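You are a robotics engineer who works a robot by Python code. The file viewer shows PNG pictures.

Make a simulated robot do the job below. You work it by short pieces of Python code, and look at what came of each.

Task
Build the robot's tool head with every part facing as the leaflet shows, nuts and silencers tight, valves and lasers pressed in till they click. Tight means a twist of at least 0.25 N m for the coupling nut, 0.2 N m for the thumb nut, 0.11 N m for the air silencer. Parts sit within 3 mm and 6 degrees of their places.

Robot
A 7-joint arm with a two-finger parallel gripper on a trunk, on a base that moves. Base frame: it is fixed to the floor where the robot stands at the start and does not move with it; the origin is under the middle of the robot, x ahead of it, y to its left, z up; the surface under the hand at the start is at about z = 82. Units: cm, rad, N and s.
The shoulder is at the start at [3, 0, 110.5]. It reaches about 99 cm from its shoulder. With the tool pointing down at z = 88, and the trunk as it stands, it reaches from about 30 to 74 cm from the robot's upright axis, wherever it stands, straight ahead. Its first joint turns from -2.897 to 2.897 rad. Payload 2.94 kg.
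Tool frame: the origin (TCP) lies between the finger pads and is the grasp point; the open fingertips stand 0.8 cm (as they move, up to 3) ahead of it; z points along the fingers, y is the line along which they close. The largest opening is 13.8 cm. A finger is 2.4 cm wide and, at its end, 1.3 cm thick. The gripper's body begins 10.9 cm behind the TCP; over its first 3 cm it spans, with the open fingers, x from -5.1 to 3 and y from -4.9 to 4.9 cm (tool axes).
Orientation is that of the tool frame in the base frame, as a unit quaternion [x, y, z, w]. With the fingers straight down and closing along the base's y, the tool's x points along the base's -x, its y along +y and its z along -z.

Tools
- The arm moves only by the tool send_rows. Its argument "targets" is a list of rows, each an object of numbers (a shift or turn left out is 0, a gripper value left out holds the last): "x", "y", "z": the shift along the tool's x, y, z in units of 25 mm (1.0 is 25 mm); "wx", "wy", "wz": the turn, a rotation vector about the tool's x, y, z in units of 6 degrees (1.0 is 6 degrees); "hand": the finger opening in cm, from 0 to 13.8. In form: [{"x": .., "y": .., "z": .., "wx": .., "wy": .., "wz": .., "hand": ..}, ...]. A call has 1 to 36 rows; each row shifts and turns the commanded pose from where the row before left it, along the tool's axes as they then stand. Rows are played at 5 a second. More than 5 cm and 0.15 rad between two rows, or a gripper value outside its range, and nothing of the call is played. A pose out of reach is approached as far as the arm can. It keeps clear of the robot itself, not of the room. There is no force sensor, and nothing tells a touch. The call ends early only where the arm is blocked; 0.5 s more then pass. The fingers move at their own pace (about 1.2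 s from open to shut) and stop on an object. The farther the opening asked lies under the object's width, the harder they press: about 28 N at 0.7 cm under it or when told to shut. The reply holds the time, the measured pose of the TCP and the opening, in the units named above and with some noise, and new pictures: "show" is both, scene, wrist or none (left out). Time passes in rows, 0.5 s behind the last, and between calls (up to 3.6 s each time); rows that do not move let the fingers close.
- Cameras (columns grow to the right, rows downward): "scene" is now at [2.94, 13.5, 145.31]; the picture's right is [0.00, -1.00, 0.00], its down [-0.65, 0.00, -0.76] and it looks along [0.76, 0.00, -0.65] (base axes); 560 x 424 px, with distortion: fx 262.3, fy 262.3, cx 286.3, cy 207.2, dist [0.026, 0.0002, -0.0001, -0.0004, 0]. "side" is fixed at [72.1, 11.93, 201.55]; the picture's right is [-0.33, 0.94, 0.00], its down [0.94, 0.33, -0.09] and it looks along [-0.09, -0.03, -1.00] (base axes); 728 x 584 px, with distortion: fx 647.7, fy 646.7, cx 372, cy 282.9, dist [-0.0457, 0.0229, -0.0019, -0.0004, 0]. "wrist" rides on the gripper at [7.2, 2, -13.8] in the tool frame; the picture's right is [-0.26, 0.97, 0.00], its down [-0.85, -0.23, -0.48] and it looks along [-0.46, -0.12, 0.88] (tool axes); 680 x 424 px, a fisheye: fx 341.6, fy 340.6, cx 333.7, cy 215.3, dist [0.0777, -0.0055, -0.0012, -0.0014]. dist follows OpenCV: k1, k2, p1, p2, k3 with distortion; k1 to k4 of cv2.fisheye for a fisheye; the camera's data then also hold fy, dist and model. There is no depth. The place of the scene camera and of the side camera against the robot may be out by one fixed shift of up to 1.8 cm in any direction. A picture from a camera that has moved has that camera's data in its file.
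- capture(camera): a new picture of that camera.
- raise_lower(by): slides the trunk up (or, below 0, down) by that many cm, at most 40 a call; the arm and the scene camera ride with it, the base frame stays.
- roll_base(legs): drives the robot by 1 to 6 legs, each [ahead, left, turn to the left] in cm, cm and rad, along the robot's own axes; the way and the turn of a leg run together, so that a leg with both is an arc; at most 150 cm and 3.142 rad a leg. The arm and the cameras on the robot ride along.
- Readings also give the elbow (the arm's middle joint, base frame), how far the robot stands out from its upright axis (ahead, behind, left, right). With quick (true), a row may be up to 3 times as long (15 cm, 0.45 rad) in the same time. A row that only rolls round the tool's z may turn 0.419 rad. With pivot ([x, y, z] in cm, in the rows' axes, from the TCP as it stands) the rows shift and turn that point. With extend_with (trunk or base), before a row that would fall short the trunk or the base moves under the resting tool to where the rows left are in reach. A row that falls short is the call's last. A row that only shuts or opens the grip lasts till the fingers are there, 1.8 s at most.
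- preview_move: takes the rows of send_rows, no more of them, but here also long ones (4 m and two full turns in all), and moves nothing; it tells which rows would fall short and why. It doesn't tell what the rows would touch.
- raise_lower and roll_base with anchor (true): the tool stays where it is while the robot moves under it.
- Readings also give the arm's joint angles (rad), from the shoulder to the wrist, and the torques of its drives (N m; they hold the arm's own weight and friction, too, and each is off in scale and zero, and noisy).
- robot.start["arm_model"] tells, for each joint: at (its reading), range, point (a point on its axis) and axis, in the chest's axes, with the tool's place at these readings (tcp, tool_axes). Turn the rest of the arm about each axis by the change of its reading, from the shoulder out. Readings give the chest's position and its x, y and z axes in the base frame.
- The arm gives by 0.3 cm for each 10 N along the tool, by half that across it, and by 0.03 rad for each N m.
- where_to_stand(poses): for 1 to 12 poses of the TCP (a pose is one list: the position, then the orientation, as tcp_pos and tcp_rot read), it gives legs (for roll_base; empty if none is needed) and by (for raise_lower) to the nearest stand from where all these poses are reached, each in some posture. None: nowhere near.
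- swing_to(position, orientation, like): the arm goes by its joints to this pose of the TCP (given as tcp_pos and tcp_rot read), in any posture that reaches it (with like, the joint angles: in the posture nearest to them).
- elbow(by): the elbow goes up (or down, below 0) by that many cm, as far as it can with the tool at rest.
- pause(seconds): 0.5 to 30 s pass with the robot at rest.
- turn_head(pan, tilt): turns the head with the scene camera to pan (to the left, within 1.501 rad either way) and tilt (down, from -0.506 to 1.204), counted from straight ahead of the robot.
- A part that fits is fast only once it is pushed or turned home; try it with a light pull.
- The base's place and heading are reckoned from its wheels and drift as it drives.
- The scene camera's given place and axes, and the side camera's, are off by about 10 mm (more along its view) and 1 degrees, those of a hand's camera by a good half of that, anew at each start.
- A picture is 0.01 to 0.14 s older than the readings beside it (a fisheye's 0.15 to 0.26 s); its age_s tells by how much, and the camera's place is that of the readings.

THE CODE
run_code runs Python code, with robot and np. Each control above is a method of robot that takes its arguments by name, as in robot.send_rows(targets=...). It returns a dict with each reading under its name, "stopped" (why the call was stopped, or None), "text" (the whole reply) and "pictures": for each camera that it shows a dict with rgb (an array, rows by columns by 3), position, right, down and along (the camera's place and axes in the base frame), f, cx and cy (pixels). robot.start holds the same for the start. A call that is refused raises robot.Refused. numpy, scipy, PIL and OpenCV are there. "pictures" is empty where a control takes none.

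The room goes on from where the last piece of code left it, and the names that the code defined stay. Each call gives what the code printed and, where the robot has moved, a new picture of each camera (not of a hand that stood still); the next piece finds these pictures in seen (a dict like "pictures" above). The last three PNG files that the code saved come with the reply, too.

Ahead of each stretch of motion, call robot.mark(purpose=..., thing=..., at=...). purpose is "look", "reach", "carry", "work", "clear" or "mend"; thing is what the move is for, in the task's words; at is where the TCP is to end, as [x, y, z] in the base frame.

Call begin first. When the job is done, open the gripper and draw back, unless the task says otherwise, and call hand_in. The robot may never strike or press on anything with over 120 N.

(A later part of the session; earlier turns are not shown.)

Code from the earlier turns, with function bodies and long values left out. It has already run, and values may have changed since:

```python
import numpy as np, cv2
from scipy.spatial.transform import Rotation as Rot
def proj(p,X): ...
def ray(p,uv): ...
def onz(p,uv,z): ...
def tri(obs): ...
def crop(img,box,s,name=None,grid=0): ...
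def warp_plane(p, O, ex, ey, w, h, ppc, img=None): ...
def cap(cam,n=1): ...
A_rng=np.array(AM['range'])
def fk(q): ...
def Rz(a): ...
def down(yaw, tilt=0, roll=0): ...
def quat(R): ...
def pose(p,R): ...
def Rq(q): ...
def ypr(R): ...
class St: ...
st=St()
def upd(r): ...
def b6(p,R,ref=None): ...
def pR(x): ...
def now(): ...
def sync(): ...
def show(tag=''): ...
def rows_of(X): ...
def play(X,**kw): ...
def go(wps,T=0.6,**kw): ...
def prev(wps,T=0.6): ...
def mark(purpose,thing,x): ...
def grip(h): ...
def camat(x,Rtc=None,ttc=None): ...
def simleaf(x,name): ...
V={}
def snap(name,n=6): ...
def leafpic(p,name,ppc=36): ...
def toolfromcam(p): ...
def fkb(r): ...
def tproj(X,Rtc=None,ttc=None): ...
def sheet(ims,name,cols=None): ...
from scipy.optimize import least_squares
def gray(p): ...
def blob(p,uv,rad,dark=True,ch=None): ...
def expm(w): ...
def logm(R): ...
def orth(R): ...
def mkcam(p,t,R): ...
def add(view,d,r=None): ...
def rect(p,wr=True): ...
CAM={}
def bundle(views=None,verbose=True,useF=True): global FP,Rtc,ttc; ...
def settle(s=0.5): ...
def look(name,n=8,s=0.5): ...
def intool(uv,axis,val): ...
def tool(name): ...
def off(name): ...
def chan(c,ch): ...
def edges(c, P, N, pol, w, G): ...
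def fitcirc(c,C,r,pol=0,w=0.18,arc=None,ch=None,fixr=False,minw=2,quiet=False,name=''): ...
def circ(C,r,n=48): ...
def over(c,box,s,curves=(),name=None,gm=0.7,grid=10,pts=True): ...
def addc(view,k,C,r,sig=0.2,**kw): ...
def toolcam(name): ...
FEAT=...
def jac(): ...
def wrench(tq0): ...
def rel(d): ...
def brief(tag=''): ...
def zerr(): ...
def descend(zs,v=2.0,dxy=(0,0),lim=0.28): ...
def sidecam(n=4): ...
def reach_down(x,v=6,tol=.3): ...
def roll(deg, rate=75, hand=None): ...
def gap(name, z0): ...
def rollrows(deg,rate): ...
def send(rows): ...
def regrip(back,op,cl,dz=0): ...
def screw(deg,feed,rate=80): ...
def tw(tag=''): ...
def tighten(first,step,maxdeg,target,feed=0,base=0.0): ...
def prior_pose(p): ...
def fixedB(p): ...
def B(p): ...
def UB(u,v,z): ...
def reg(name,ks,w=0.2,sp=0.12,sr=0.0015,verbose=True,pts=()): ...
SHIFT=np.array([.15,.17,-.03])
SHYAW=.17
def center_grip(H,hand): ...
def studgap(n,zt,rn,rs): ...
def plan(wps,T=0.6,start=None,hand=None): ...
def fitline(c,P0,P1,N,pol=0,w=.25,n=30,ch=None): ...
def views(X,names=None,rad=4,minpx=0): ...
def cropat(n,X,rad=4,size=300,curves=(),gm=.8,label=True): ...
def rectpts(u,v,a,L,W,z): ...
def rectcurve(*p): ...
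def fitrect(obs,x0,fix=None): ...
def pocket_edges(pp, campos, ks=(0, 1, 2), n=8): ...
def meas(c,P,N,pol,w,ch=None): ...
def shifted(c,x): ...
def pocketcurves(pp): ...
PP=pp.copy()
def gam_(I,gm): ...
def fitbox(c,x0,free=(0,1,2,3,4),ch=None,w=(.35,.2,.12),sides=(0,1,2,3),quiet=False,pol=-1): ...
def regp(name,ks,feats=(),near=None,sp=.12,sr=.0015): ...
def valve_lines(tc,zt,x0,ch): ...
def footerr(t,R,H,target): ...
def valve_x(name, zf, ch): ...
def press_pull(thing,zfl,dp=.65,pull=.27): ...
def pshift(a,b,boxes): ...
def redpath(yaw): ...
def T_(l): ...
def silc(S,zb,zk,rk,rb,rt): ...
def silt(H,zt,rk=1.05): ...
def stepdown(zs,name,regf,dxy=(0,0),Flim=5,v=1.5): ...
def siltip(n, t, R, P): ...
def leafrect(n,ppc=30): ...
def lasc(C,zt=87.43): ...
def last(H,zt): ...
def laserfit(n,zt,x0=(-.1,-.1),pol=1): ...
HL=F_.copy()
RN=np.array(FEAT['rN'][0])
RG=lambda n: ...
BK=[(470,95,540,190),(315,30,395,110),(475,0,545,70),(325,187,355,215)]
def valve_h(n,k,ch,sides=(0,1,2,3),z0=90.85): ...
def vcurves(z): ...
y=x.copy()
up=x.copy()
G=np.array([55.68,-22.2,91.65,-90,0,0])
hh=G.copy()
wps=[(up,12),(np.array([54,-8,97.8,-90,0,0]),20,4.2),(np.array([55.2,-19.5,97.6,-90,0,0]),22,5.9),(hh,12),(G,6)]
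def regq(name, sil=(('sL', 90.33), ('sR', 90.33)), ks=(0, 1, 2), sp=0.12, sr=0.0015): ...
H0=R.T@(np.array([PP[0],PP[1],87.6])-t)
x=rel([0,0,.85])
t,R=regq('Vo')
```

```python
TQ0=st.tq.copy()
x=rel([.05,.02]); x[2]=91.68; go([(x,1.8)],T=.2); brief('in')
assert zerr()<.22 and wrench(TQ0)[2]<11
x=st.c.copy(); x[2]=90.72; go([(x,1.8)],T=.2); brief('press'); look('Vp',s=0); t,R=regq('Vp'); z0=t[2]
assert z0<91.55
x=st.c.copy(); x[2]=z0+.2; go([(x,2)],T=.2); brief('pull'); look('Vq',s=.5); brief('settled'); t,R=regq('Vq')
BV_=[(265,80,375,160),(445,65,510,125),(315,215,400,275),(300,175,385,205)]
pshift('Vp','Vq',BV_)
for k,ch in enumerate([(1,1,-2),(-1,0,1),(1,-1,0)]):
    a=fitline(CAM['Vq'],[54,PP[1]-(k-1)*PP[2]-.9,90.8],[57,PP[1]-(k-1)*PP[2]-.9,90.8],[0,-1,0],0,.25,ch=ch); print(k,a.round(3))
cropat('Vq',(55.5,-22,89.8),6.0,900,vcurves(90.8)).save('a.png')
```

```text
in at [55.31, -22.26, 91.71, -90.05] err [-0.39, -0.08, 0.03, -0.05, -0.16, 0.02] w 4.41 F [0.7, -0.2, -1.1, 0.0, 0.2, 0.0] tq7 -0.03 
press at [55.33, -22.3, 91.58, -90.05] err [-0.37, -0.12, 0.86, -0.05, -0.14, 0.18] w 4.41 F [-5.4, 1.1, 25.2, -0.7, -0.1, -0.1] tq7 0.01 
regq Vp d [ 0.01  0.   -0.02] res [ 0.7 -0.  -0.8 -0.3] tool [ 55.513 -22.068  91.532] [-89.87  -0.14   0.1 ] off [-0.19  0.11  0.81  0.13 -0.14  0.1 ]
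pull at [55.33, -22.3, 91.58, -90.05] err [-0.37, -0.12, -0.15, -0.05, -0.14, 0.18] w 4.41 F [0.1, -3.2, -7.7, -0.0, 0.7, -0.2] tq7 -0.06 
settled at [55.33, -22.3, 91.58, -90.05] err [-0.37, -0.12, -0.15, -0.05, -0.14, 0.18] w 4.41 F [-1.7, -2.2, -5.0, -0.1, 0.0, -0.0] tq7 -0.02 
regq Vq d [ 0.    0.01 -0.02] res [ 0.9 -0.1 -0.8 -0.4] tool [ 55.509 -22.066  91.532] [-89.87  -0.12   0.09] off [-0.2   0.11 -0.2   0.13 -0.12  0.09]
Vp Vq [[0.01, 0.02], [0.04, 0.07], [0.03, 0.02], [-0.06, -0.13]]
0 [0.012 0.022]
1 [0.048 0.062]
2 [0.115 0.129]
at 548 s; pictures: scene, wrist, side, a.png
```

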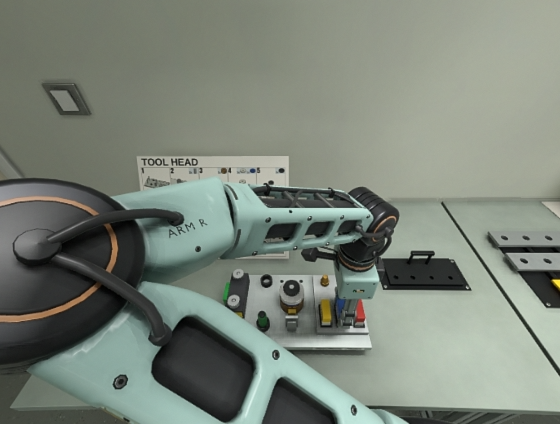

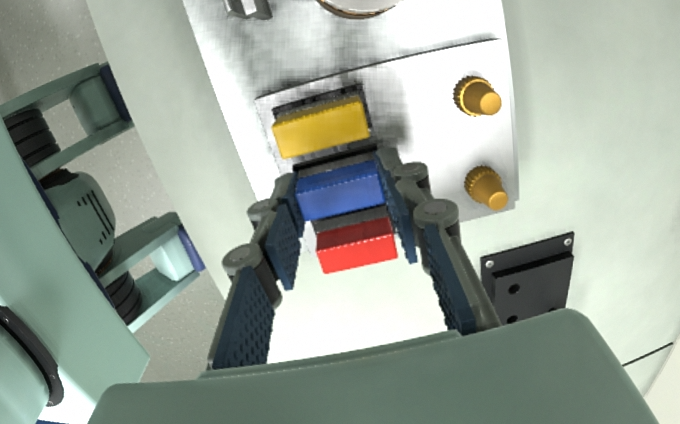

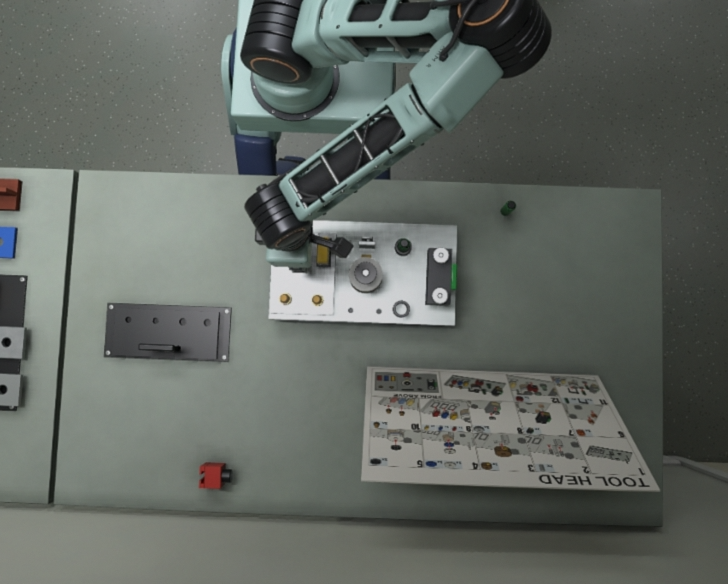

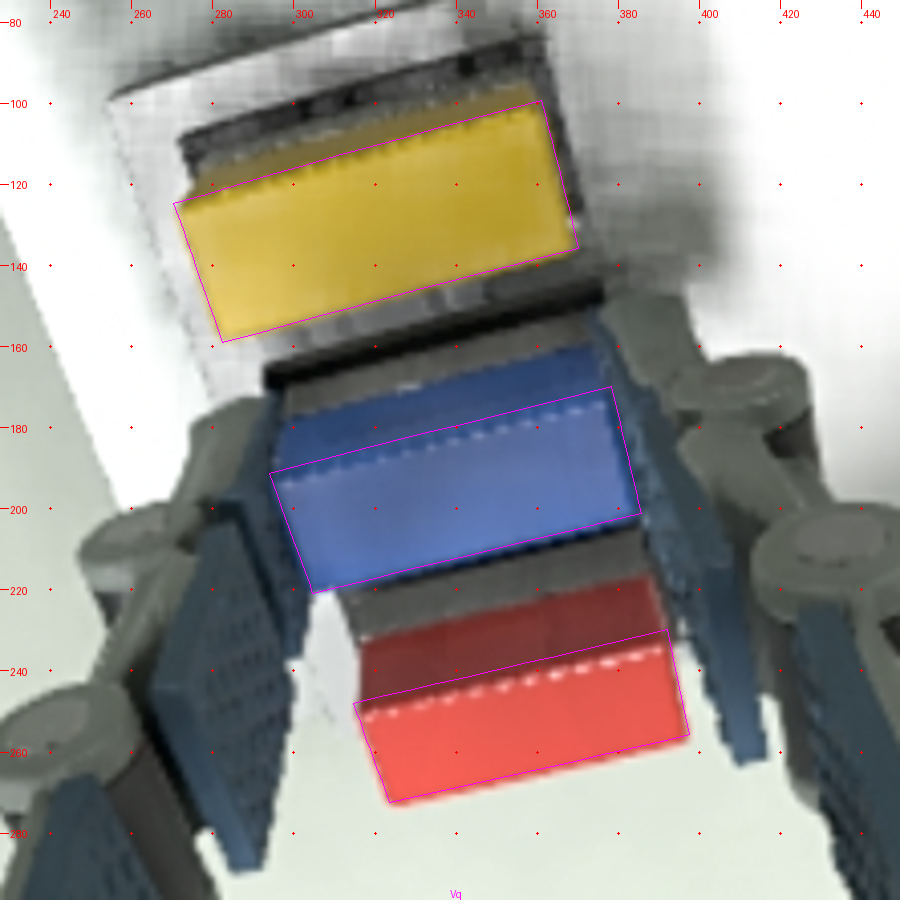

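```python
CH=[(1,1,-2),(-1,0,1),(1,-1,0)]
def ends(n,k,z=90.85):
    c=CAM[n]; v=PP[1]-(k-1)*PP[2]; o={}
    def ln(u,z,sg,pol,ch,w=.22):
        P=np.linspace([u,v-.6,z],[u,v+.6,z],12); N=np.tile([sg,0,0.],(12,1)); d,s=edges(c,P,N,pol,w,chan(c,ch)); ok=s>3
        return (round(float(sg*np.median(d[ok])),3),round(float(np.std(d[ok])),2)) if ok.sum()>4 else None
    o['far']=ln(PP[0]-2.2,z,-1,-1,CH[k]); o['neartop']=ln(PP[0]+2.2,z,1,-1,None); o['colour']=ln(PP[0]+2.2,z-1.9,1,-1,CH[k],.35); o['rim']=ln(PP[0]+2.525,PP[7],1,1,None)
    return o
for n in ['Qh','Qk','Ql','Qm','Qn','Zh','Zk','Zl','Zm','Qo','Vn','Vq']:
    for k in range(3): print(n,'YBR'[k],ends(n,k))
sheet([cropat(n,(55.5,-23,89.8),5.5,480,vcurves(90.85)) for n in ('Qh','Qk','Ql','Qm','Zh','Zk','Zl','Zm')],'a.png',4)
```

```text
Qh Y {'far': None, 'neartop': None, 'colour': None, 'rim': (0.044, 0.09)}
Qh B {'far': (-0.113, 0.01), 'neartop': (-0.164, 0.01), 'colour': (-0.141, 0.01), 'rim': (0.003, 0.01)}
Qh R {'far': (-0.1, 0.1), 'neartop': (-0.17, 0.01), 'colour': (-0.149, 0.01), 'rim': (0.019, 0.05)}
Qk Y {'far': None, 'neartop': (0.07, 0.13), 'colour': None, 'rim': None}
Qk B {'far': (-0.12, 0.0), 'neartop': (-0.169, 0.01), 'colour': (-0.158, 0.01), 'rim': (0.005, 0.02)}
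Qk R {'far': None, 'neartop': (-0.172, 0.01), 'colour': (-0.162, 0.01), 'rim': (0.023, 0.02)}
Ql Y {'far': None, 'neartop': None, 'colour': None, 'rim': None}
Ql B {'far': (-0.128, 0.0), 'neartop': (-0.171, 0.01), 'colour': (-0.171, 0.01), 'rim': (0.004, 0.02)}
Ql R {'far': None, 'neartop': (-0.165, 0.02), 'colour': (-0.167, 0.01), 'rim': (0.013, 0.02)}
Qm Y {'far': None, 'neartop': None, 'colour': None, 'rim': None}
Qm B {'far': (-0.126, 0.06), 'neartop': (-0.17, 0.01), 'colour': (-0.154, 0.01), 'rim': (0.011, 0.01)}
Qm R {'far': None, 'neartop': (-0.169, 0.02), 'colour': (-0.151, 0.01), 'rim': (0.032, 0.01)}
Qn Y {'far': None, 'neartop': None, 'colour': None, 'rim': None}
Qn B {'far': (-0.119, 0.08), 'neartop': (-0.163, 0.01), 'colour': (-0.152, 0.03), 'rim': (-0.003, 0.01)}
Qn R {'far': None, 'neartop': (-0.163, 0.02), 'colour': (-0.161, 0.01), 'rim': (0.026, 0.01)}
Zh Y {'far': (-0.054, 0.01), 'neartop': (-0.073, 0.02), 'colour': (-0.101, 0.01), 'rim': (0.002, 0.02)}
Zh B {'far': (-0.113, 0.01), 'neartop': (-0.165, 0.03), 'colour': (-0.152, 0.03), 'rim': (0.014, 0.02)}
Zh R {'far': None, 'neartop': (-0.155, 0.12), 'colour': None, 'rim': None}
Zk Y {'far': (-0.032, 0.01), 'neartop': (-0.059, 0.02), 'colour': (-0.086, 0.01), 'rim': (0.023, 0.01)}
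Zk B {'far': (-0.108, 0.01), 'neartop': (-0.154, 0.04), 'colour': None, 'rim': (0.014, 0.01)}
Zk R {'far': None, 'neartop': (-0.149, 0.14), 'colour': (-0.272, 0.07), 'rim': None}
Zl Y {'far': (-0.029, 0.01), 'neartop': (-0.07, 0.02), 'colour': (-0.082, 0.01), 'rim': (0.019, 0.02)}
Zl B {'far': None, 'neartop': (-0.156, 0.02), 'colour': None, 'rim': (0.068, 0.07)}
Zl R {'far': (-0.122, 0.02), 'neartop': (-0.157, 0.1), 'colour': (-0.15, 0.07), 'rim': (0.057, 0.04)}
Zm Y {'far': (-0.009, 0.01), 'neartop': (-0.055, 0.03), 'colour': (-0.083, 0.01), 'rim': (0.036, 0.02)}
Zm B {'far': None, 'neartop': (-0.158, 0.02), 'colour': None, 'rim': (0.148, 0.07)}
Zm R {'far': (-0.108, 0.03), 'neartop': (-0.151, 0.09), 'colour': (-0.157, 0.07), 'rim': (0.065, 0.06)}
Qo Y {'far': (-0.059, 0.0), 'neartop': (-0.111, 0.03), 'colour': (-0.094, 0.01), 'rim': (-0.045, 0.01)}
Qo B {'far': (-0.115, 0.01), 'neartop': (-0.149, 0.14), 'colour': (-0.122, 0.01), 'rim': (-0.058, 0.05)}
Qo R {'far': (-0.133, 0.0), 'neartop': (-0.197, 0.0), 'colour': (-0.143, 0.01), 'rim': (-0.125, 0.05)}
Vn Y {'far': (0.006, 0.01), 'neartop': (-0.021, 0.05), 'colour': (0.037, 0.01), 'rim': (0.027, 0.01)}
Vn B {'far': (0.008, 0.01), 'neartop': (-0.11, 0.01), 'colour': (0.061, 0.02), 'rim': (0.041, 0.01)}
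Vn R {'far': (0.005, 0.01), 'neartop': (-0.126, 0.01), 'colour': (0.046, 0.01), 'rim': (0.048, 0.01)}
Vq Y {'far': (-0.011, 0.01), 'neartop': (-0.014, 0.03), 'colour': (0.032, 0.02), 'rim': (0.029, 0.02)}
Vq B {'far': (-0.022, 0.01), 'neartop': (-0.134, 0.01), 'colour': (0.01, 0.08), 'rim': (0.045, 0.1)}
Vq R {'far': (-0.01, 0.01), 'neartop': (-0.136, 0.13), 'colour': (0.057, 0.02), 'rim': (-0.079, 0.07)}
at 548 s; pictures: a.png
```

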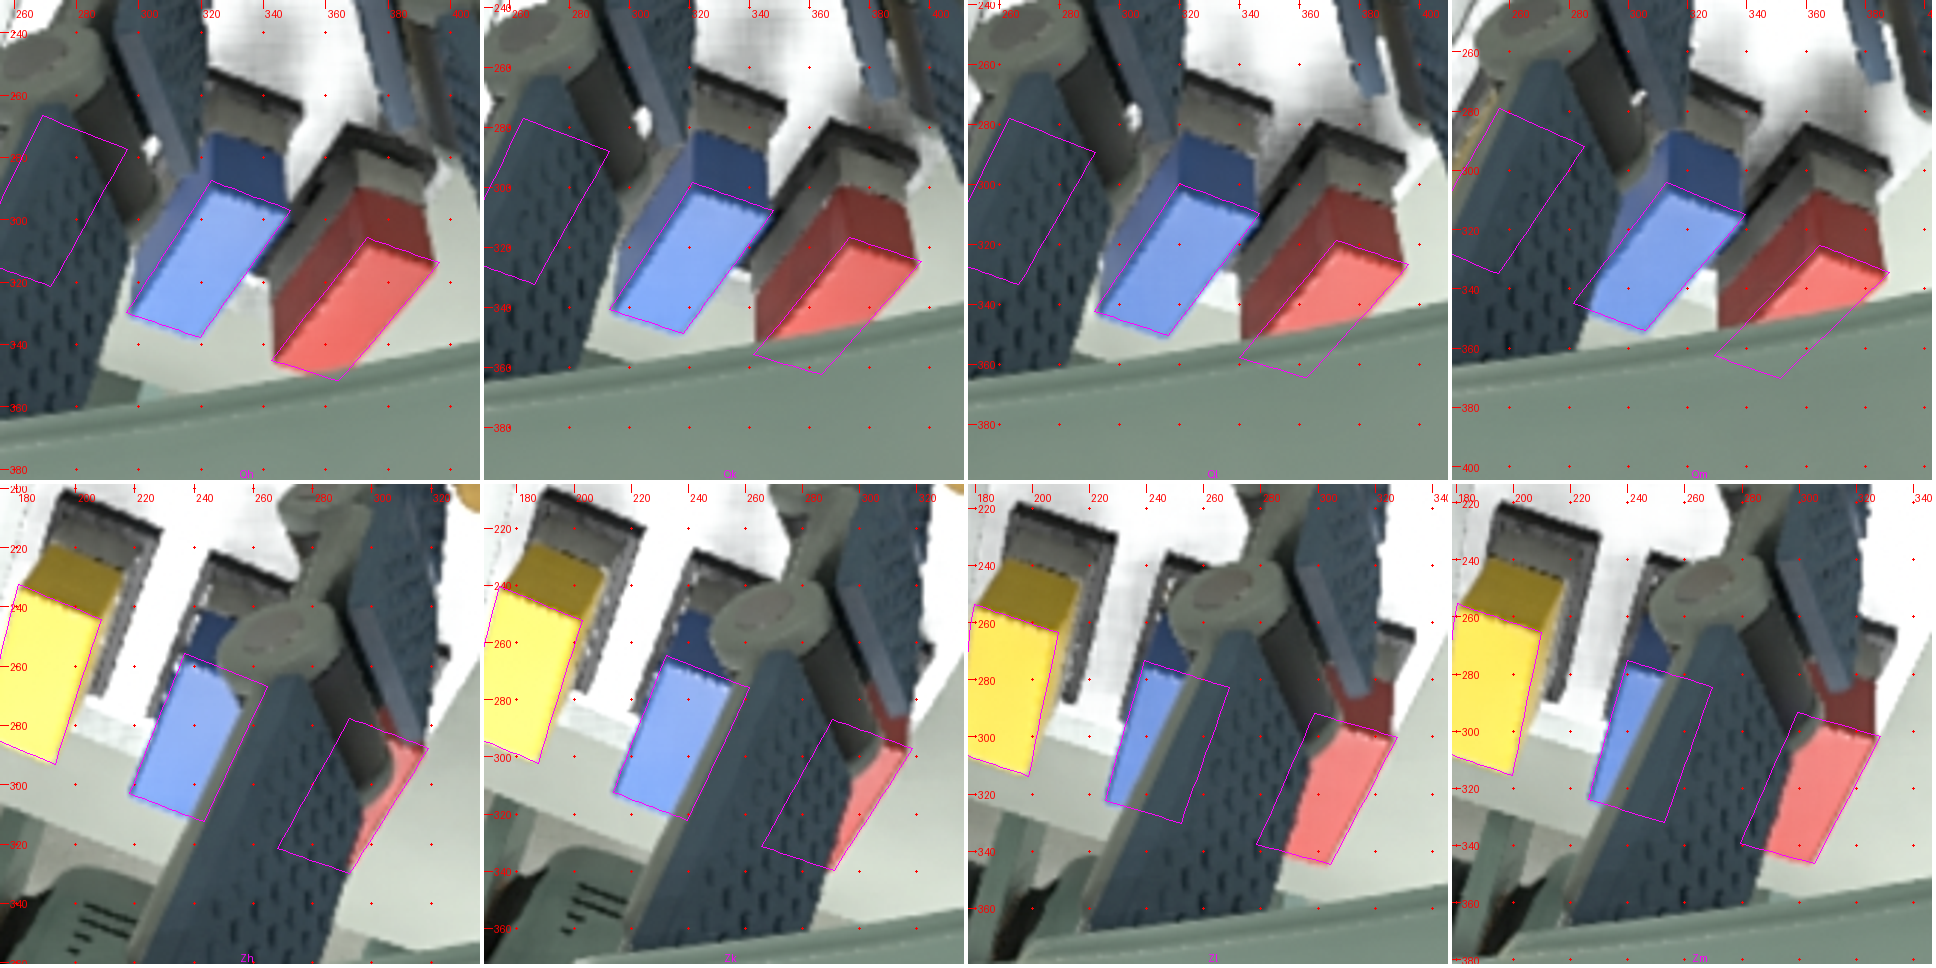

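```python
G=st.c.copy(); G[1]-=3.607; G[2]=91.65; G[0]+=0
mark('mend','red valve',G)
send([{'z':(st.c[2]-91.55)/2.5,'hand':5.9}])
go([(G,8)],T=.4); look('Rn'); show()
t,R=regq('Rn'); H0=R.T@(np.array([PP[0],PP[1]-PP[2],87.6])-t); print(H0)
cropat('Rn',(55.5,-23,89.8),7.0,700,vcurves(90.85)+pocketcurves(PP)).save('a.png')
```

```text
t 550.9 at [55.36, -25.83, 91.7, -90.05, -0.14, 0.18] err [-0.34, -0.05, 0.05, -0.05, -0.14, 0.18] w 5.91 stop None
   q [1.87, -0.9, 1.49, 2.48, 1.07, 1.11, 0.45] tq [0.74, 8.14, -5.59, -4.34, 0.16, -0.16, -0.06] chest z 110.53
regq Rn d [ 0.06 -0.05 -0.04] res [ 0.2 -0.8 -0.3 -0.3] tool [ 55.619 -25.703  91.664] [-89.86  -0.13   0.13] off [-0.09  0.08  0.01  0.14 -0.13  0.13]
[-0.00901716 -0.10854015  4.06382108]
at 551 s; pictures: scene, wrist, side, a.png
```

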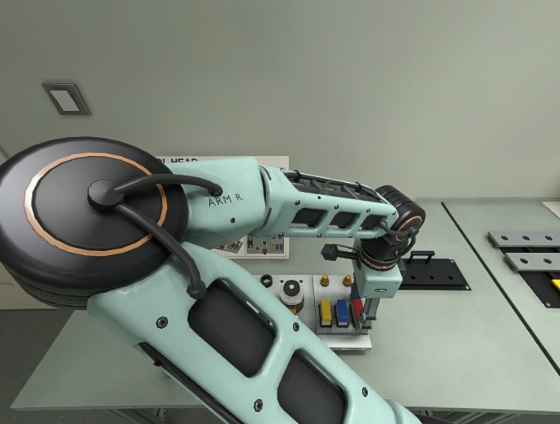

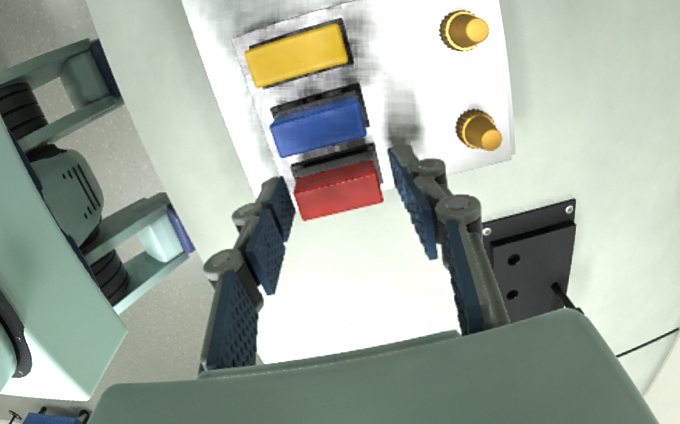

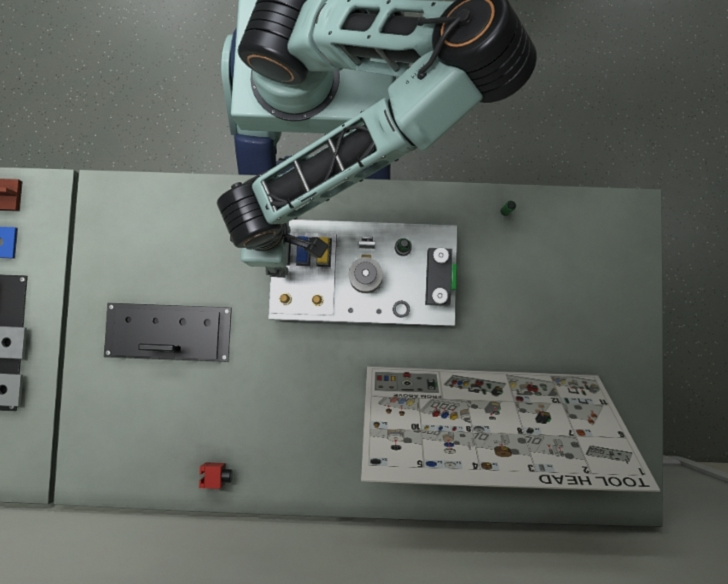

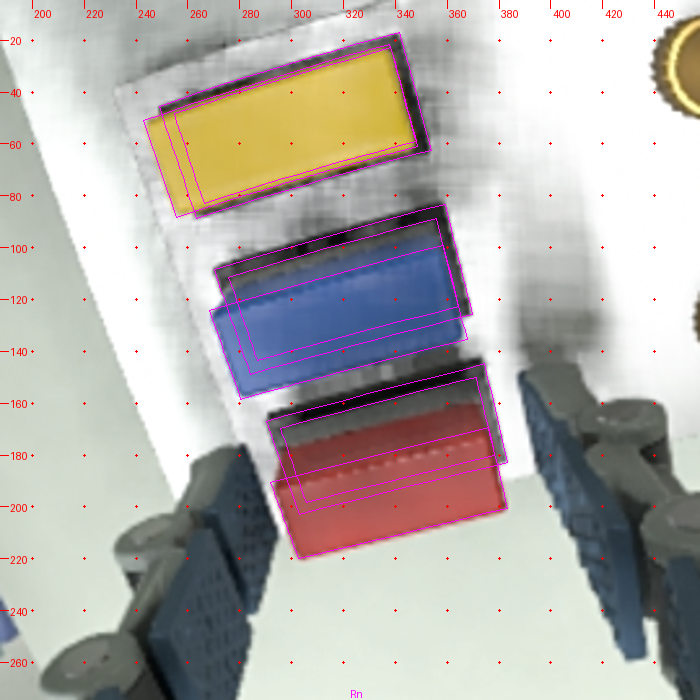

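```python
center_grip([0,H0[1]],3.3); show('grip'); assert 4.2<st.w<4.6
look('Ro',s=0); t0_,R=regq('Ro'); TQ0=st.tq.copy()
go([(rel([0,0,.2]),2)],T=.2); look('Rp',s=.5); brief('pull'); t,R=regq('Rp')
BR_=[(240,15,355,90),(435,5,495,55),(265,85,375,160),(450,105,510,155),(300,175,385,205)]
pshift('Ro','Rp',BR_); pshift('Rn','Ro',BR_)
```

```text
grip t 551.8 at [55.51, -25.9, 91.72, -90.05, -0.14, 0.18] err [-0.09, -0.11, 0.07, -0.05, -0.14, 0.18] w 4.39 stop None
   q [1.87, -0.9, 1.48, 2.48, 1.07, 1.11, 0.45] tq [0.52, 8.88, -5.68, -4.09, 0.08, -0.16, -0.05] chest z 110.53
regq Ro d [-0.12 -0.   -0.03] res [ 0.4 -0.7 -0.6 -0.1] tool [ 55.529 -25.707  91.664] [-89.83  -0.11   0.13] off [-0.07  0.08  0.01  0.17 -0.11  0.13]
pull at [55.33, -25.92, 91.8, -90.05] err [-0.27, -0.13, -0.05, -0.05, -0.11, 0.34] w 4.39 F [2.5, -0.2, -1.5, 0.1, -0.1, 0.1] tq7 0.01 
regq Rp d [-0.    0.05 -0.02] res [ 0.5 -0.8 -0.7 -0.2] tool [ 55.456 -25.71   91.785] [-89.8   -0.12   0.37] off [-0.14  0.08 -0.07  0.2  -0.12  0.37]
Ro Rp [[1.08, -0.27], [0.22, -0.06], [1.34, -0.76], [-0.03, -0.9], [-0.04, -0.11]]
Rn Ro [[1.55, -0.52], [1.59, -0.37], [2.25, -0.74], [1.4, -0.48], [2.81, -0.13]]
at 553 s; pictures: scene, wrist, side
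```

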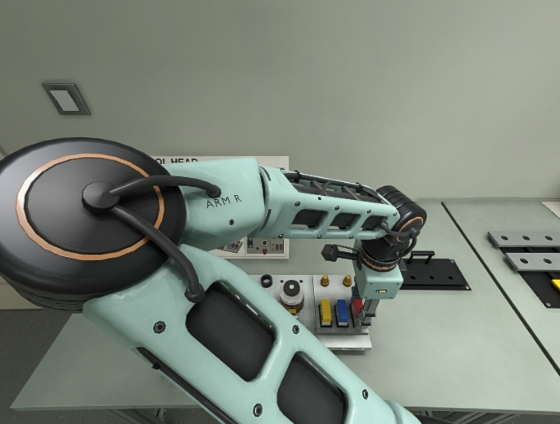

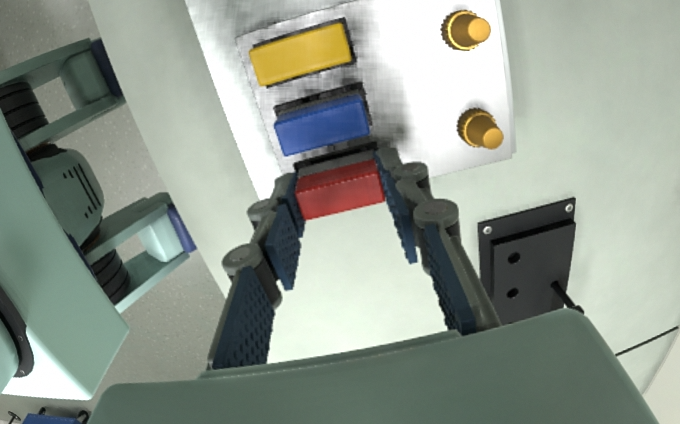

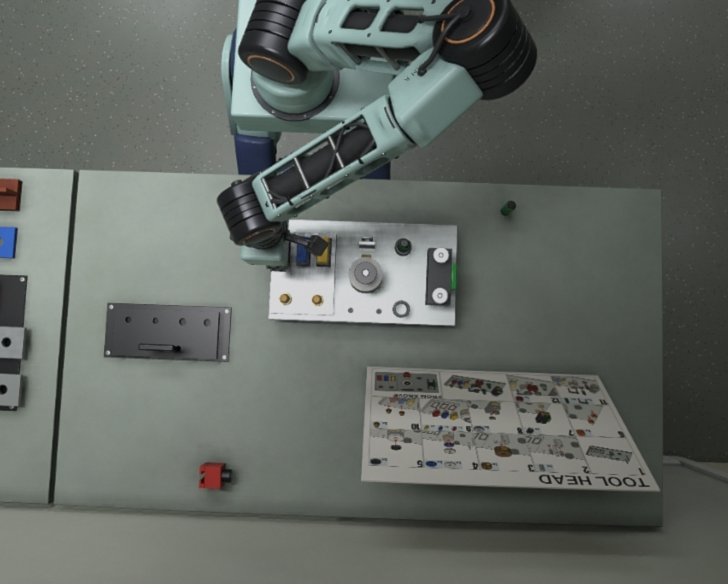

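```python
x=rel([.04,0]); x[2]=92.5; y=x.copy(); y[2]=91.72
go([(x,2.5),(y,1.8)],T=.2); brief('in')
assert zerr()<.22 and wrench(TQ0)[2]<11
TQ0=st.tq.copy()
x=st.c.copy(); x[2]=90.75; go([(x,1.8)],T=.2); brief('press'); look('Rq',s=0); t,R=regq('Rq'); z0=t[2]
assert z0<91.63
x=st.c.copy(); x[2]=z0+.18; go([(x,2)],T=.2); brief('pull'); look('Rr',s=.5); brief('settled'); t,R=regq('Rr')
pshift('Rq','Rr',BR_); pshift('Ro','Rq',BR_)
```

```text
in at [55.27, -25.81, 91.55, -89.8] err [-0.36, -0.03, -0.17, 0.2, 0.09, 0.07] w 4.39 F [0.1, 0.7, 2.0, -1.1, 0.2, -0.1] tq7 -0.08 
press at [55.42, -25.95, 91.66, -89.89] err [-0.22, -0.17, 0.91, 0.11, -0.14, 0.18] w 4.39 F [-2.9, 0.2, 21.3, 0.6, -0.4, 0.1] tq7 -0.05 
regq Rq d [-0.05 -0.02 -0.04] res [ 0.3 -0.6 -0.8 -0.1] tool [ 55.51  -25.717  91.563] [-89.75  -0.15   0.14] off [-0.13  0.07  0.81  0.25 -0.15  0.14]
pull at [55.43, -25.96, 91.66, -89.89] err [-0.21, -0.17, -0.08, 0.11, 0.02, 0.16] w 4.39 F [1.8, -5.3, -9.9, 1.6, 0.2, 0.2] tq7 -0.02 
settled at [55.42, -25.95, 91.66, -89.89] err [-0.22, -0.17, -0.08, 0.11, 0.02, 0.16] w 4.39 F [-2.0, -2.0, -6.5, 0.6, -0.9, 0.2] tq7 0.0 
regq Rr d [-0.05 -0.02 -0.05] res [ 0.4 -0.5 -0.9 -0.3] tool [ 55.515 -25.71   91.558] [-89.74  -0.05   0.11] off [-0.12  0.08 -0.18  0.26 -0.05  0.11]
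Rq Rr [[0.04, -0.01], [0.1, 0.08], [0.07, 0.03], [0.01, 0.08], [-0.03, -0.08]]
Ro Rq [[0.22, -0.26], [1.11, -0.12], [0.11, 0.25], [0.99, 0.42], [-0.13, -0.16]]
at 557 s; pictures: scene, wrist, side
```

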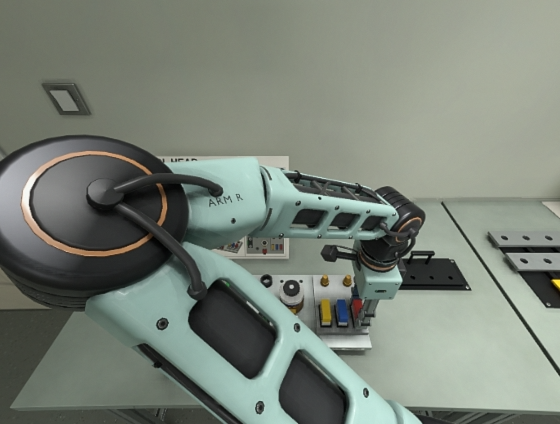

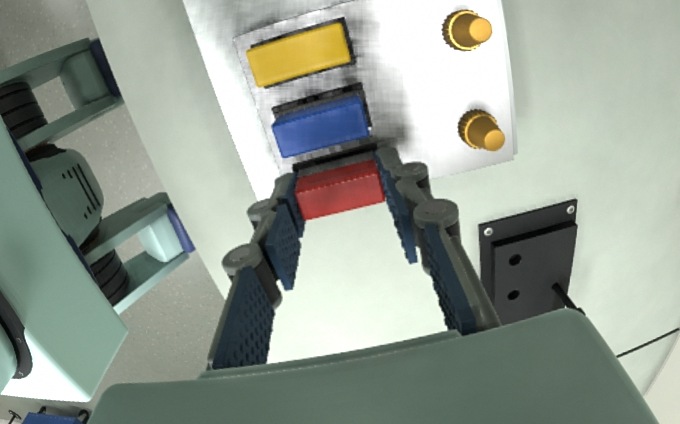

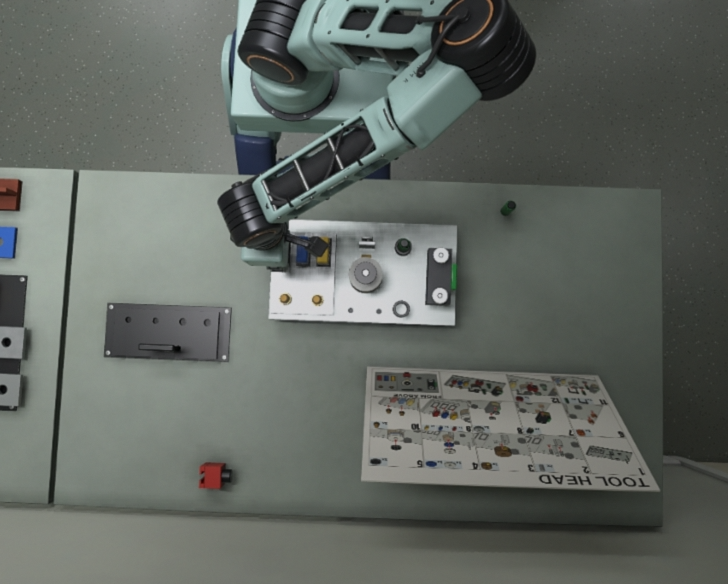

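```python
up=st.c.copy(); up[2]=95.4
mark('clear','red valve',up)
send([{'z':.28/2.5},{},{'hand':5.7}]); look('Rs',s=0)
def faredge(n,k): return fitline(CAM[n],[54,PP[1]-(k-1)*PP[2]-.9,90.8],[57,PP[1]-(k-1)*PP[2]-.9,90.8],[0,-1,0],0,.25,ch=CH[k]).mean().round(3)
regq('Rs')
for n in ('Rn','Rr','Rs'): print(n,[faredge(n,k) for k in range(3)])
for n in ('Fh','Fk','Gh','Gl','Gm','Fs'):
    try:
        c=CAM[n]; C,r=fitcirc(c,[45.85,14.55,81.97],.9,pol=1,w=.5,fixr=True,arc=[(-100,20)],quiet=True); C2,r=fitcirc(c,[C[0],C[1],87.43],.7,pol=1,w=.3,fixr=True,arc=[(110,180)],quiet=True); print(n,C.round(2),C2.round(2))
    except Exception as e: print(n,e)
```

```text
regq Rs d [-0.05  0.04 -0.09] res [ 0.2 -0.7 -0.4 -0.7] tool [ 55.513 -25.599  91.49 ] [-89.68  -0.1    0.08] off [-0.12  0.19  0.03  0.32 -0.1   0.08]
Rn [np.float64(0.02), np.float64(0.016), np.float64(0.082)]
Rr [np.float64(0.024), np.float64(0.022), np.float64(0.031)]
Rs [np.float64(0.03), np.float64(0.032), np.float64(0.05)]
Fh [45.7  14.47 81.97] [45.7  14.47 87.43]
Fk [45.71 14.52 81.97] [45.71 14.52 87.43]
Gh [45.72 14.42 81.97] [45.73 14.42 87.43]
Gl [45.55 14.27 81.97] [45.55 14.28 87.43]
Gm [45.66 14.37 81.97] [45.69 14.35 87.43]
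Fs [45.85 14.55 81.97] [45.85 14.55 87.43]
at 558 s; pictures: scene, wrist, side
```

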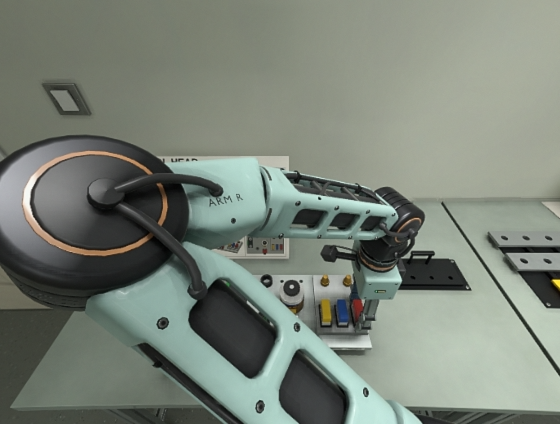

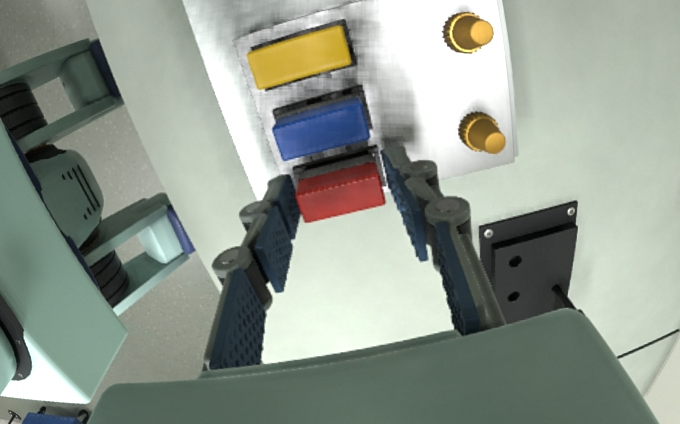

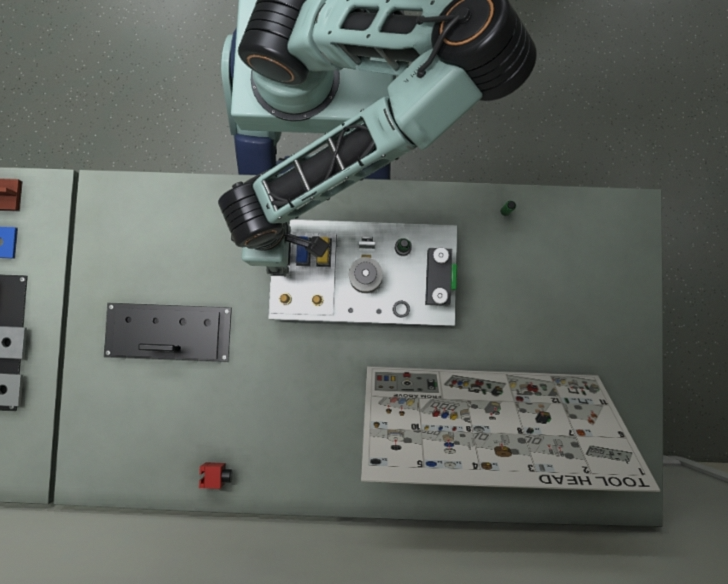

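```python
G=np.array([45.71+.15,14.47-.15,87.55,-90,0,0]); hh=G.copy(); hh[2]=91.8
wps=[(up,12),(np.array([53.8,-21,97.3,-90,0,0]),20,5.2),(np.array([46.6,11,96.5,-90,0,0]),24,4.4),(hh,14),(G,7)]
prev(wps)
mark('reach','laser',G)
go(wps); show(); look('J1'); print(B(st.r['elbow']))
zt=(now()[2]+st.c[2])/2-87.43
F_,C_=laserfit('J1',zt,(0,0))
CAM['t']=toolcam('J1'); cropat('t',(0,0,zt+2.5),4.0,600,last(F_,zt)).save('a.png')
```

```text
19 rows: would fall short: row 9, 10, 11, 12, 13, 14, 17, 18 (row 9: the arm would meet the robot's body; short by 4.4 cm and 0.0 rad; another posture of the arm reaches the last pose; with extend_with the robot looks for a place from which the rows are in reach)
 t 560.8 at [50.21, -6.58, 97.33, -89.89, -0.0, 0.0] err [4.35, -20.9, 9.78, 0.11, -0.0, 0.0] w 4.72 stop None
   q [1.28, -1.38, 1.17, 2.4, 1.14, 1.69, 0.97] tq [0.99, 11.68, -7.08, -2.79, 0.13, -0.33, -0.12] chest z 110.66
[ 20.04387645  10.34757059 118.99      ]
J1 foot [ 0.508  0.117 10.465] cap [-0.688 -1.006  5.005]
at 561 s; pictures: scene, wrist, side, a.png
```

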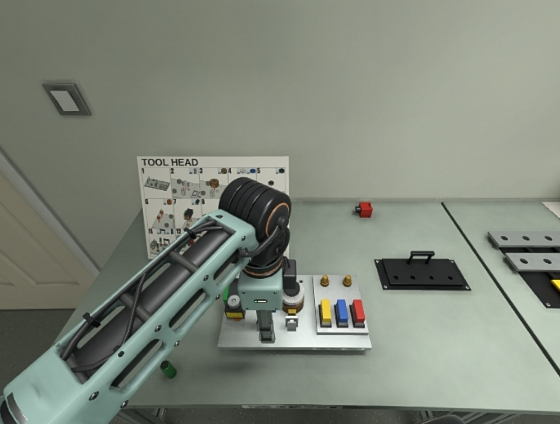

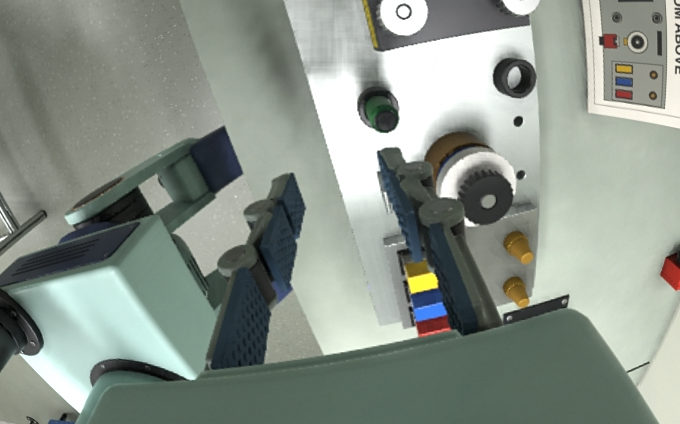

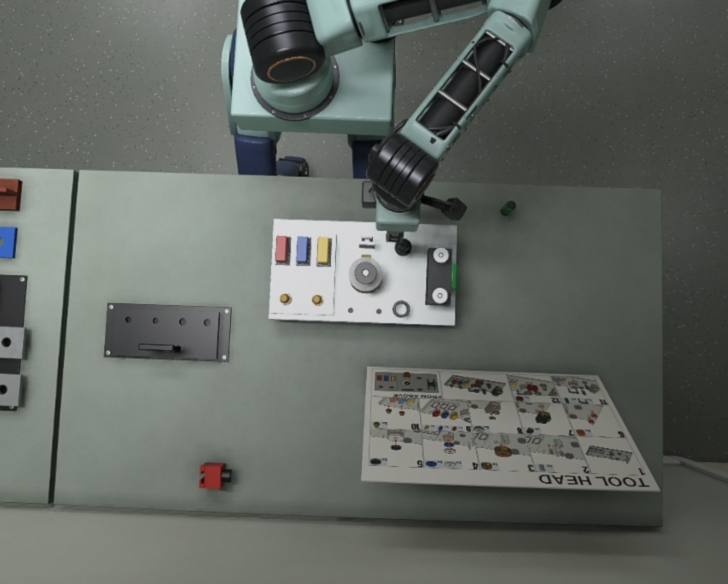

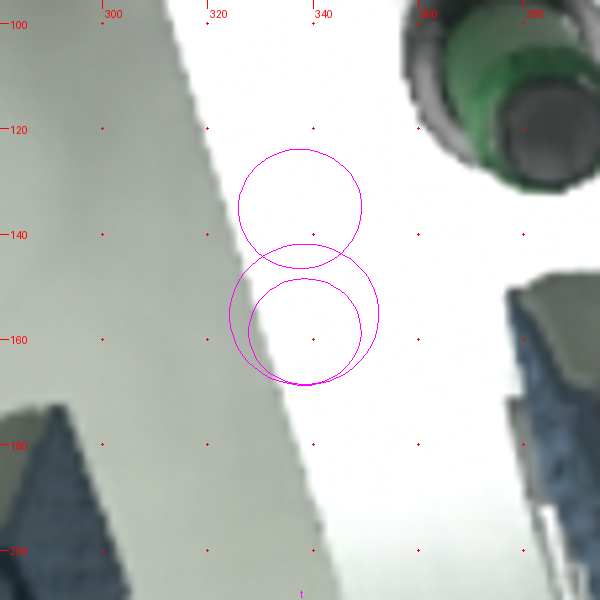

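```python
print(st.log[-2].keys()); print(st.r['text'][:1500])
X=plan(wps,start=np.r_[55.63,-25.78,91.46,-90,0,0],hand=5.7); print(X[7:12].round(2))
sync(); st.c[3:]=[-90,0,0]; st.h=4.7; print(st.c)
def pv(wps,T=.6):
    X=plan(wps,T); s=int(np.ceil((len(X)-1)/36)); Y=X[::s] if (len(X)-1)%s==0 else np.r_[X[::s],X[-1:]]
    r=robot.preview_move(targets=rows_of(Y)); print(len(X)-1,'rows:',r['text']); return 'every row is in reach' in r['text']
for yw in (-60,-30,0,30,60,90):
    G=np.array([45.86,14.32,87.55,yw,0,0]); hh=G.copy(); hh[2]=91.8
    print(yw,end=' '); pv([(np.array([50.5,2,97.3,-90+(yw+90)*.55,0,0]),20),(np.array([46.6,12.5,96,yw-3,0,0]),24,4.4),(hh,14),(G,7)])
```

```text
dict_keys(['stopped', 'time_s', 'tcp_pos', 'tcp_rot', 'width', 'joint angles', 'joint torques', 'elbow', 'out of reach, approached as far as the arm can', "joints allow a turn about the tool's z of", 'trunk travel left (down, up)', 'robot x, y, heading', 'stands out', 'chest position', 'chest axes', 'head pan, tilt'])
time_s: 561.3
tcp_pos: [49.89, 8.63, 97.32]
tcp_rot: [0.592, 0.806, 0.0, 0.0]
width: 4.72
joint angles: [1.278, -1.377, 1.168, 2.396, 1.141, 1.691, 0.967]
joint torques: [0.88, 11.36, -7.36, -3.47, 0.11, -0.22, -0.08]
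elbow: [16.06, 15.84, 118.99]
trunk travel left (down, up): [-32.5, 12.8]
robot x, y, heading: [29.98, -15.95, 0.295]
stands out: [31.1, 28.3, 41.8, 28.3]
chest position: [30.23, -16.01, 110.66]
chest axes: [[0.9565, 0.2918, 0.0], [-0.2918, 0.9565, 0.0], [0.0, 0.0, 1.0]]
head pan, tilt: [0.0, 0.714]
[[ 51.59 -11.18  97.05 -90.     0.     0.     4.95]
 [ 50.6   -6.76  96.94 -90.     0.     0.     4.84]
 [ 49.6   -2.34  96.83 -90.     0.     0.     4.73]
 [ 48.61   2.08  96.72 -90.     0.     0.     4.62]
 [ 47.65   6.35  96.51 -90.     0.     0.     4.52]]
[ 50.19936145  -6.59644677  97.32       -90.           0.           0.        ]
-60 13 rows: would fall short: row 3, 4, 5, 6, 7, 8, 9, 10, 11, 12 (row 3: the arm would meet the robot's body; short by 3.1 cm and 0.087 rad; another posture of the arm reaches the last pose; with extend_with the robot looks for a place from which the rows are in reach)
-30 16 rows: would fall short: row 3, 4, 5, 6, 7, 8, 9, 10, 11, 12, 13, 14, 15 (row 3: the arm would meet the robot's body; short by 0.4 cm and 0.017 rad; another posture of the arm reaches the last pose; with extend_with the robot looks for a place from which the rows are in reach)
0 19 rows: would fall short: row 4, 5, 6, 7, 8, 9, 10 (row 4: the arm would meet the robot's body; short by 1.3 cm and 0.14 rad; another posture of the arm reaches the last pose; with extend_with the robot looks for a place from which the rows are in reach)
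30 23 rows: would fall short: row 5, 6, 7, 10, 11, 12 (row 5: the arm would meet the robot's body; short by 0.9 cm and 0.122 rad; another posture of the arm reaches the last pose; with extend_with the robot looks for a place from which the rows are in reach)
60 27 rows: would fall short: row 6, 7, 8, 9, 13, 14, 15 (row 6: the arm would meet the robot's body; short by 0.8 cm and 0.14 rad; another posture of the arm reaches the last pose; with extend_with the robot looks for a place from which the rows are in reach)
90 31 rows: would fall short: row 6, 7, 8, 9, 16, 17, 18 (row 6: the arm would meet the robot's body; short by 0.3 cm and 0.052 rad; another posture of the arm reaches the last pose; with extend_with the robot looks for a place from which the rows are in reach)
at 561 s; pictures: scene, wrist, side
```

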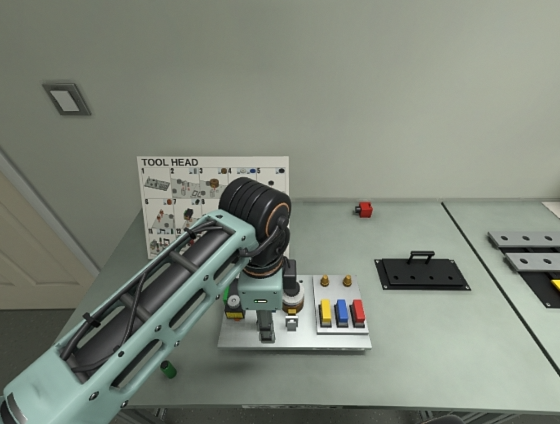

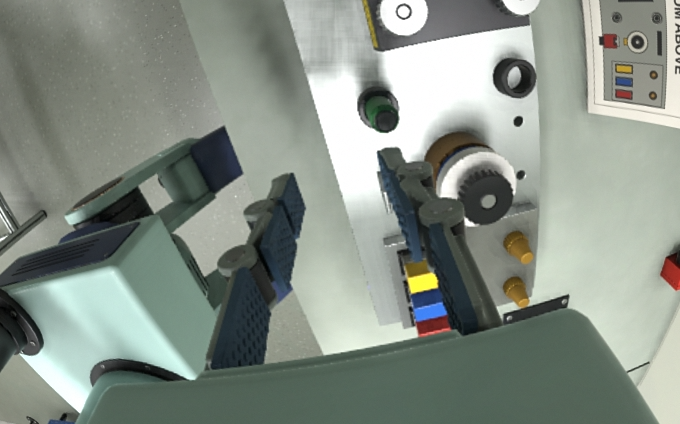

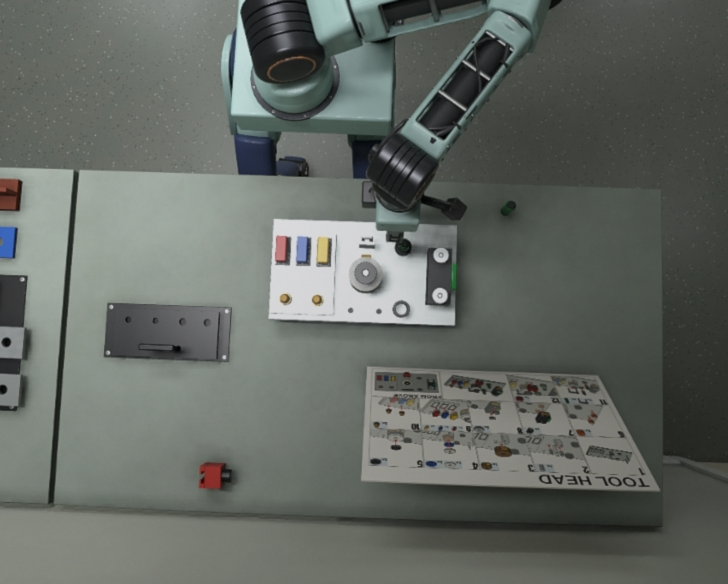

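```python
CHp=np.array(st.r['chest position']); CHA=np.array(st.r['chest axes']).T
def fkq(q):
    p,R,pts,_=fk(np.array(q)); return CHp+CHA@p,CHA@R,(CHA@pts.T).T+CHp
def ik(x,q0,wq=.02):
    p,R=pR(x)
    def res(q):
        a,b,_=fkq(q); return np.r_[(a-p),30*Rot.from_matrix(b@R.T).as_rotvec(),wq*(q-q0)]
    return least_squares(res,np.clip(q0,A_rng[:,0]+.01,A_rng[:,1]-.01),bounds=(A_rng[:,0],A_rng[:,1])).x
def trace(q1,n=10):
    for s in np.linspace(0,1,n+1):
        p,R,pts=fkq(st.q+(q1-st.q)*s); print('  ',round(s,1),b6(p,R).round(1).tolist(),'elbow',B(pts[3]).round(0).tolist())
for x,q0 in [([45.86,14.32,99,0,0,0],[-.6,.4,.6,2.1,-.3,.7,1.4]),([45.86,14.32,99,60,0,0],[-.6,.4,.6,2.1,-.3,.7,.4]),([45.86,14.32,99,-30,0,0],[1.9,-.45,-2.3,2.1,.3,.8,1.5]),([45.86,14.32,99,-30,0,0],[1.5,-.6,0.7,2.1,.5,.9,1.5])]:
    q=ik(np.array(x,float),np.array(q0)); print(x,q.round(2)); trace(q,8)
```

```text
[45.86, 14.32, 99, 0, 0, 0] [-0.58  0.32  0.64  1.94 -0.23  0.95  1.33]
   0.0 [50.4, -6.9, 97.3, -90.0, 0.0, -0.0] elbow [20.0, 10.0, 119.0]
   0.1 [47.4, -3.9, 101.9, -78.3, -0.5, 0.1] elbow [14.0, 5.0, 126.0]
   0.2 [45.1, -2.5, 105.9, -66.8, -0.9, 0.6] elbow [10.0, -2.0, 133.0]
   0.4 [44.3, -1.9, 109.0, -55.6, -1.2, 1.2] elbow [10.0, -9.0, 139.0]
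   0.5 [44.8, -1.1, 110.6, -44.7, -1.3, 1.8] elbow [13.0, -16.0, 143.0]
   0.6 [46.1, 0.8, 110.6, -33.9, -1.3, 2.1] elbow [19.0, -21.0, 146.0]
   0.8 [47.4, 4.2, 108.6, -23.1, -1.1, 1.9] elbow [26.0, -22.0, 147.0]
   0.9 [47.6, 8.9, 104.7, -11.8, -0.6, 1.2] elbow [33.0, -20.0, 146.0]
   1.0 [45.9, 14.3, 99.0, -0.0, 0.0, 0.0] elbow [38.0, -15.0, 144.0]
[45.86, 14.32, 99, 60, 0, 0] [-0.57  0.32  0.65  1.94 -0.24  0.95  0.28]
   0.0 [50.4, -6.9, 97.3, -90.0, 0.0, -0.0] elbow [20.0, 10.0, 119.0]
   0.1 [47.3, -3.9, 101.9, -70.9, -0.5, 0.1] elbow [14.0, 5.0, 126.0]
   0.2 [45.1, -2.6, 105.9, -51.9, -0.7, 0.6] elbow [10.0, -2.0, 133.0]
   0.4 [44.3, -1.9, 108.9, -33.2, -0.6, 1.4] elbow [10.0, -9.0, 139.0]
   0.5 [44.8, -1.1, 110.6, -14.8, -0.3, 2.0] elbow [13.0, -16.0, 143.0]
   0.6 [46.1, 0.8, 110.5, 3.5, 0.2, 2.2] elbow [19.0, -21.0, 146.0]
   0.8 [47.4, 4.2, 108.6, 21.9, 0.5, 1.9] elbow [26.0, -22.0, 147.0]
   0.9 [47.6, 8.9, 104.7, 40.6, 0.5, 1.1] elbow [33.0, -20.0, 146.0]
   1.0 [45.9, 14.3, 99.0, 60.0, 0.0, -0.0] elbow [38.0, -15.0, 144.0]
[45.86, 14.32, 99, -30, 0, 0] [ 2.51 -0.31 -2.57  1.94 -0.21  0.94  1.83]
   0.0 [50.4, -6.9, 97.3, -90.0, 0.0, -0.0] elbow [20.0, 10.0, 119.0]
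   0.1 [56.3, -17.1, 112.4, -111.1, -5.8, 21.5] elbow [25.0, 9.0, 125.0]
   0.2 [50.9, -31.7, 125.2, -136.4, -18.1, 37.7] elbow [29.0, 6.0, 130.0]
   0.4 [34.1, -42.6, 131.3, -166.5, -34.8, 44.7] elbow [31.0, 3.0, 134.0]
   0.5 [12.5, -42.3, 128.8, 151.3, -50.2, 35.8] elbow [33.0, 0.0, 137.0]
   0.6 [-3.2, -28.2, 119.3, 92.2, -53.0, 8.3] elbow [35.0, -3.0, 139.0]
   0.8 [-2.9, -6.1, 107.6, 41.5, -39.0, -9.7] elbow [36.0, -6.0, 141.0]
   0.9 [15.9, 12.0, 99.5, 4.4, -18.8, -10.0] elbow [37.0, -10.0, 142.0]
   1.0 [45.9, 14.3, 99.0, -30.0, -0.0, 0.0] elbow [37.0, -15.0, 144.0]
[45.86, 14.32, 99, -30, 0, 0] [ 1.01 -0.68  1.79  1.94  0.73  1.15  1.  ]
   0.0 [50.4, -6.9, 97.3, -90.0, 0.0, -0.0] elbow [20.0, 10.0, 119.0]
   0.1 [50.2, -5.8, 96.9, -84.4, 1.8, -2.9] elbow [19.0, 9.0, 122.0]
   0.2 [50.1, -4.3, 96.6, -77.9, 3.0, -5.3] elbow [19.0, 8.0, 124.0]
   0.4 [49.9, -2.4, 96.4, -70.8, 3.5, -6.9] elbow [18.0, 7.0, 127.0]
   0.5 [49.7, -0.0, 96.3, -63.1, 3.4, -7.7] elbow [18.0, 5.0, 130.0]
   0.6 [49.2, 2.9, 96.4, -55.0, 2.9, -7.5] elbow [17.0, 3.0, 132.0]
   0.8 [48.5, 6.3, 96.9, -46.7, 2.0, -6.2] elbow [17.0, 1.0, 134.0]
   0.9 [47.4, 10.1, 97.7, -38.4, 1.0, -3.7] elbow [17.0, -1.0, 136.0]
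   1.0 [45.9, 14.3, 99.0, -30.0, 0.0, 0.0] elbow [18.0, -3.0, 138.0]
at 561 s; pictures: none, as the robot has not moved
```

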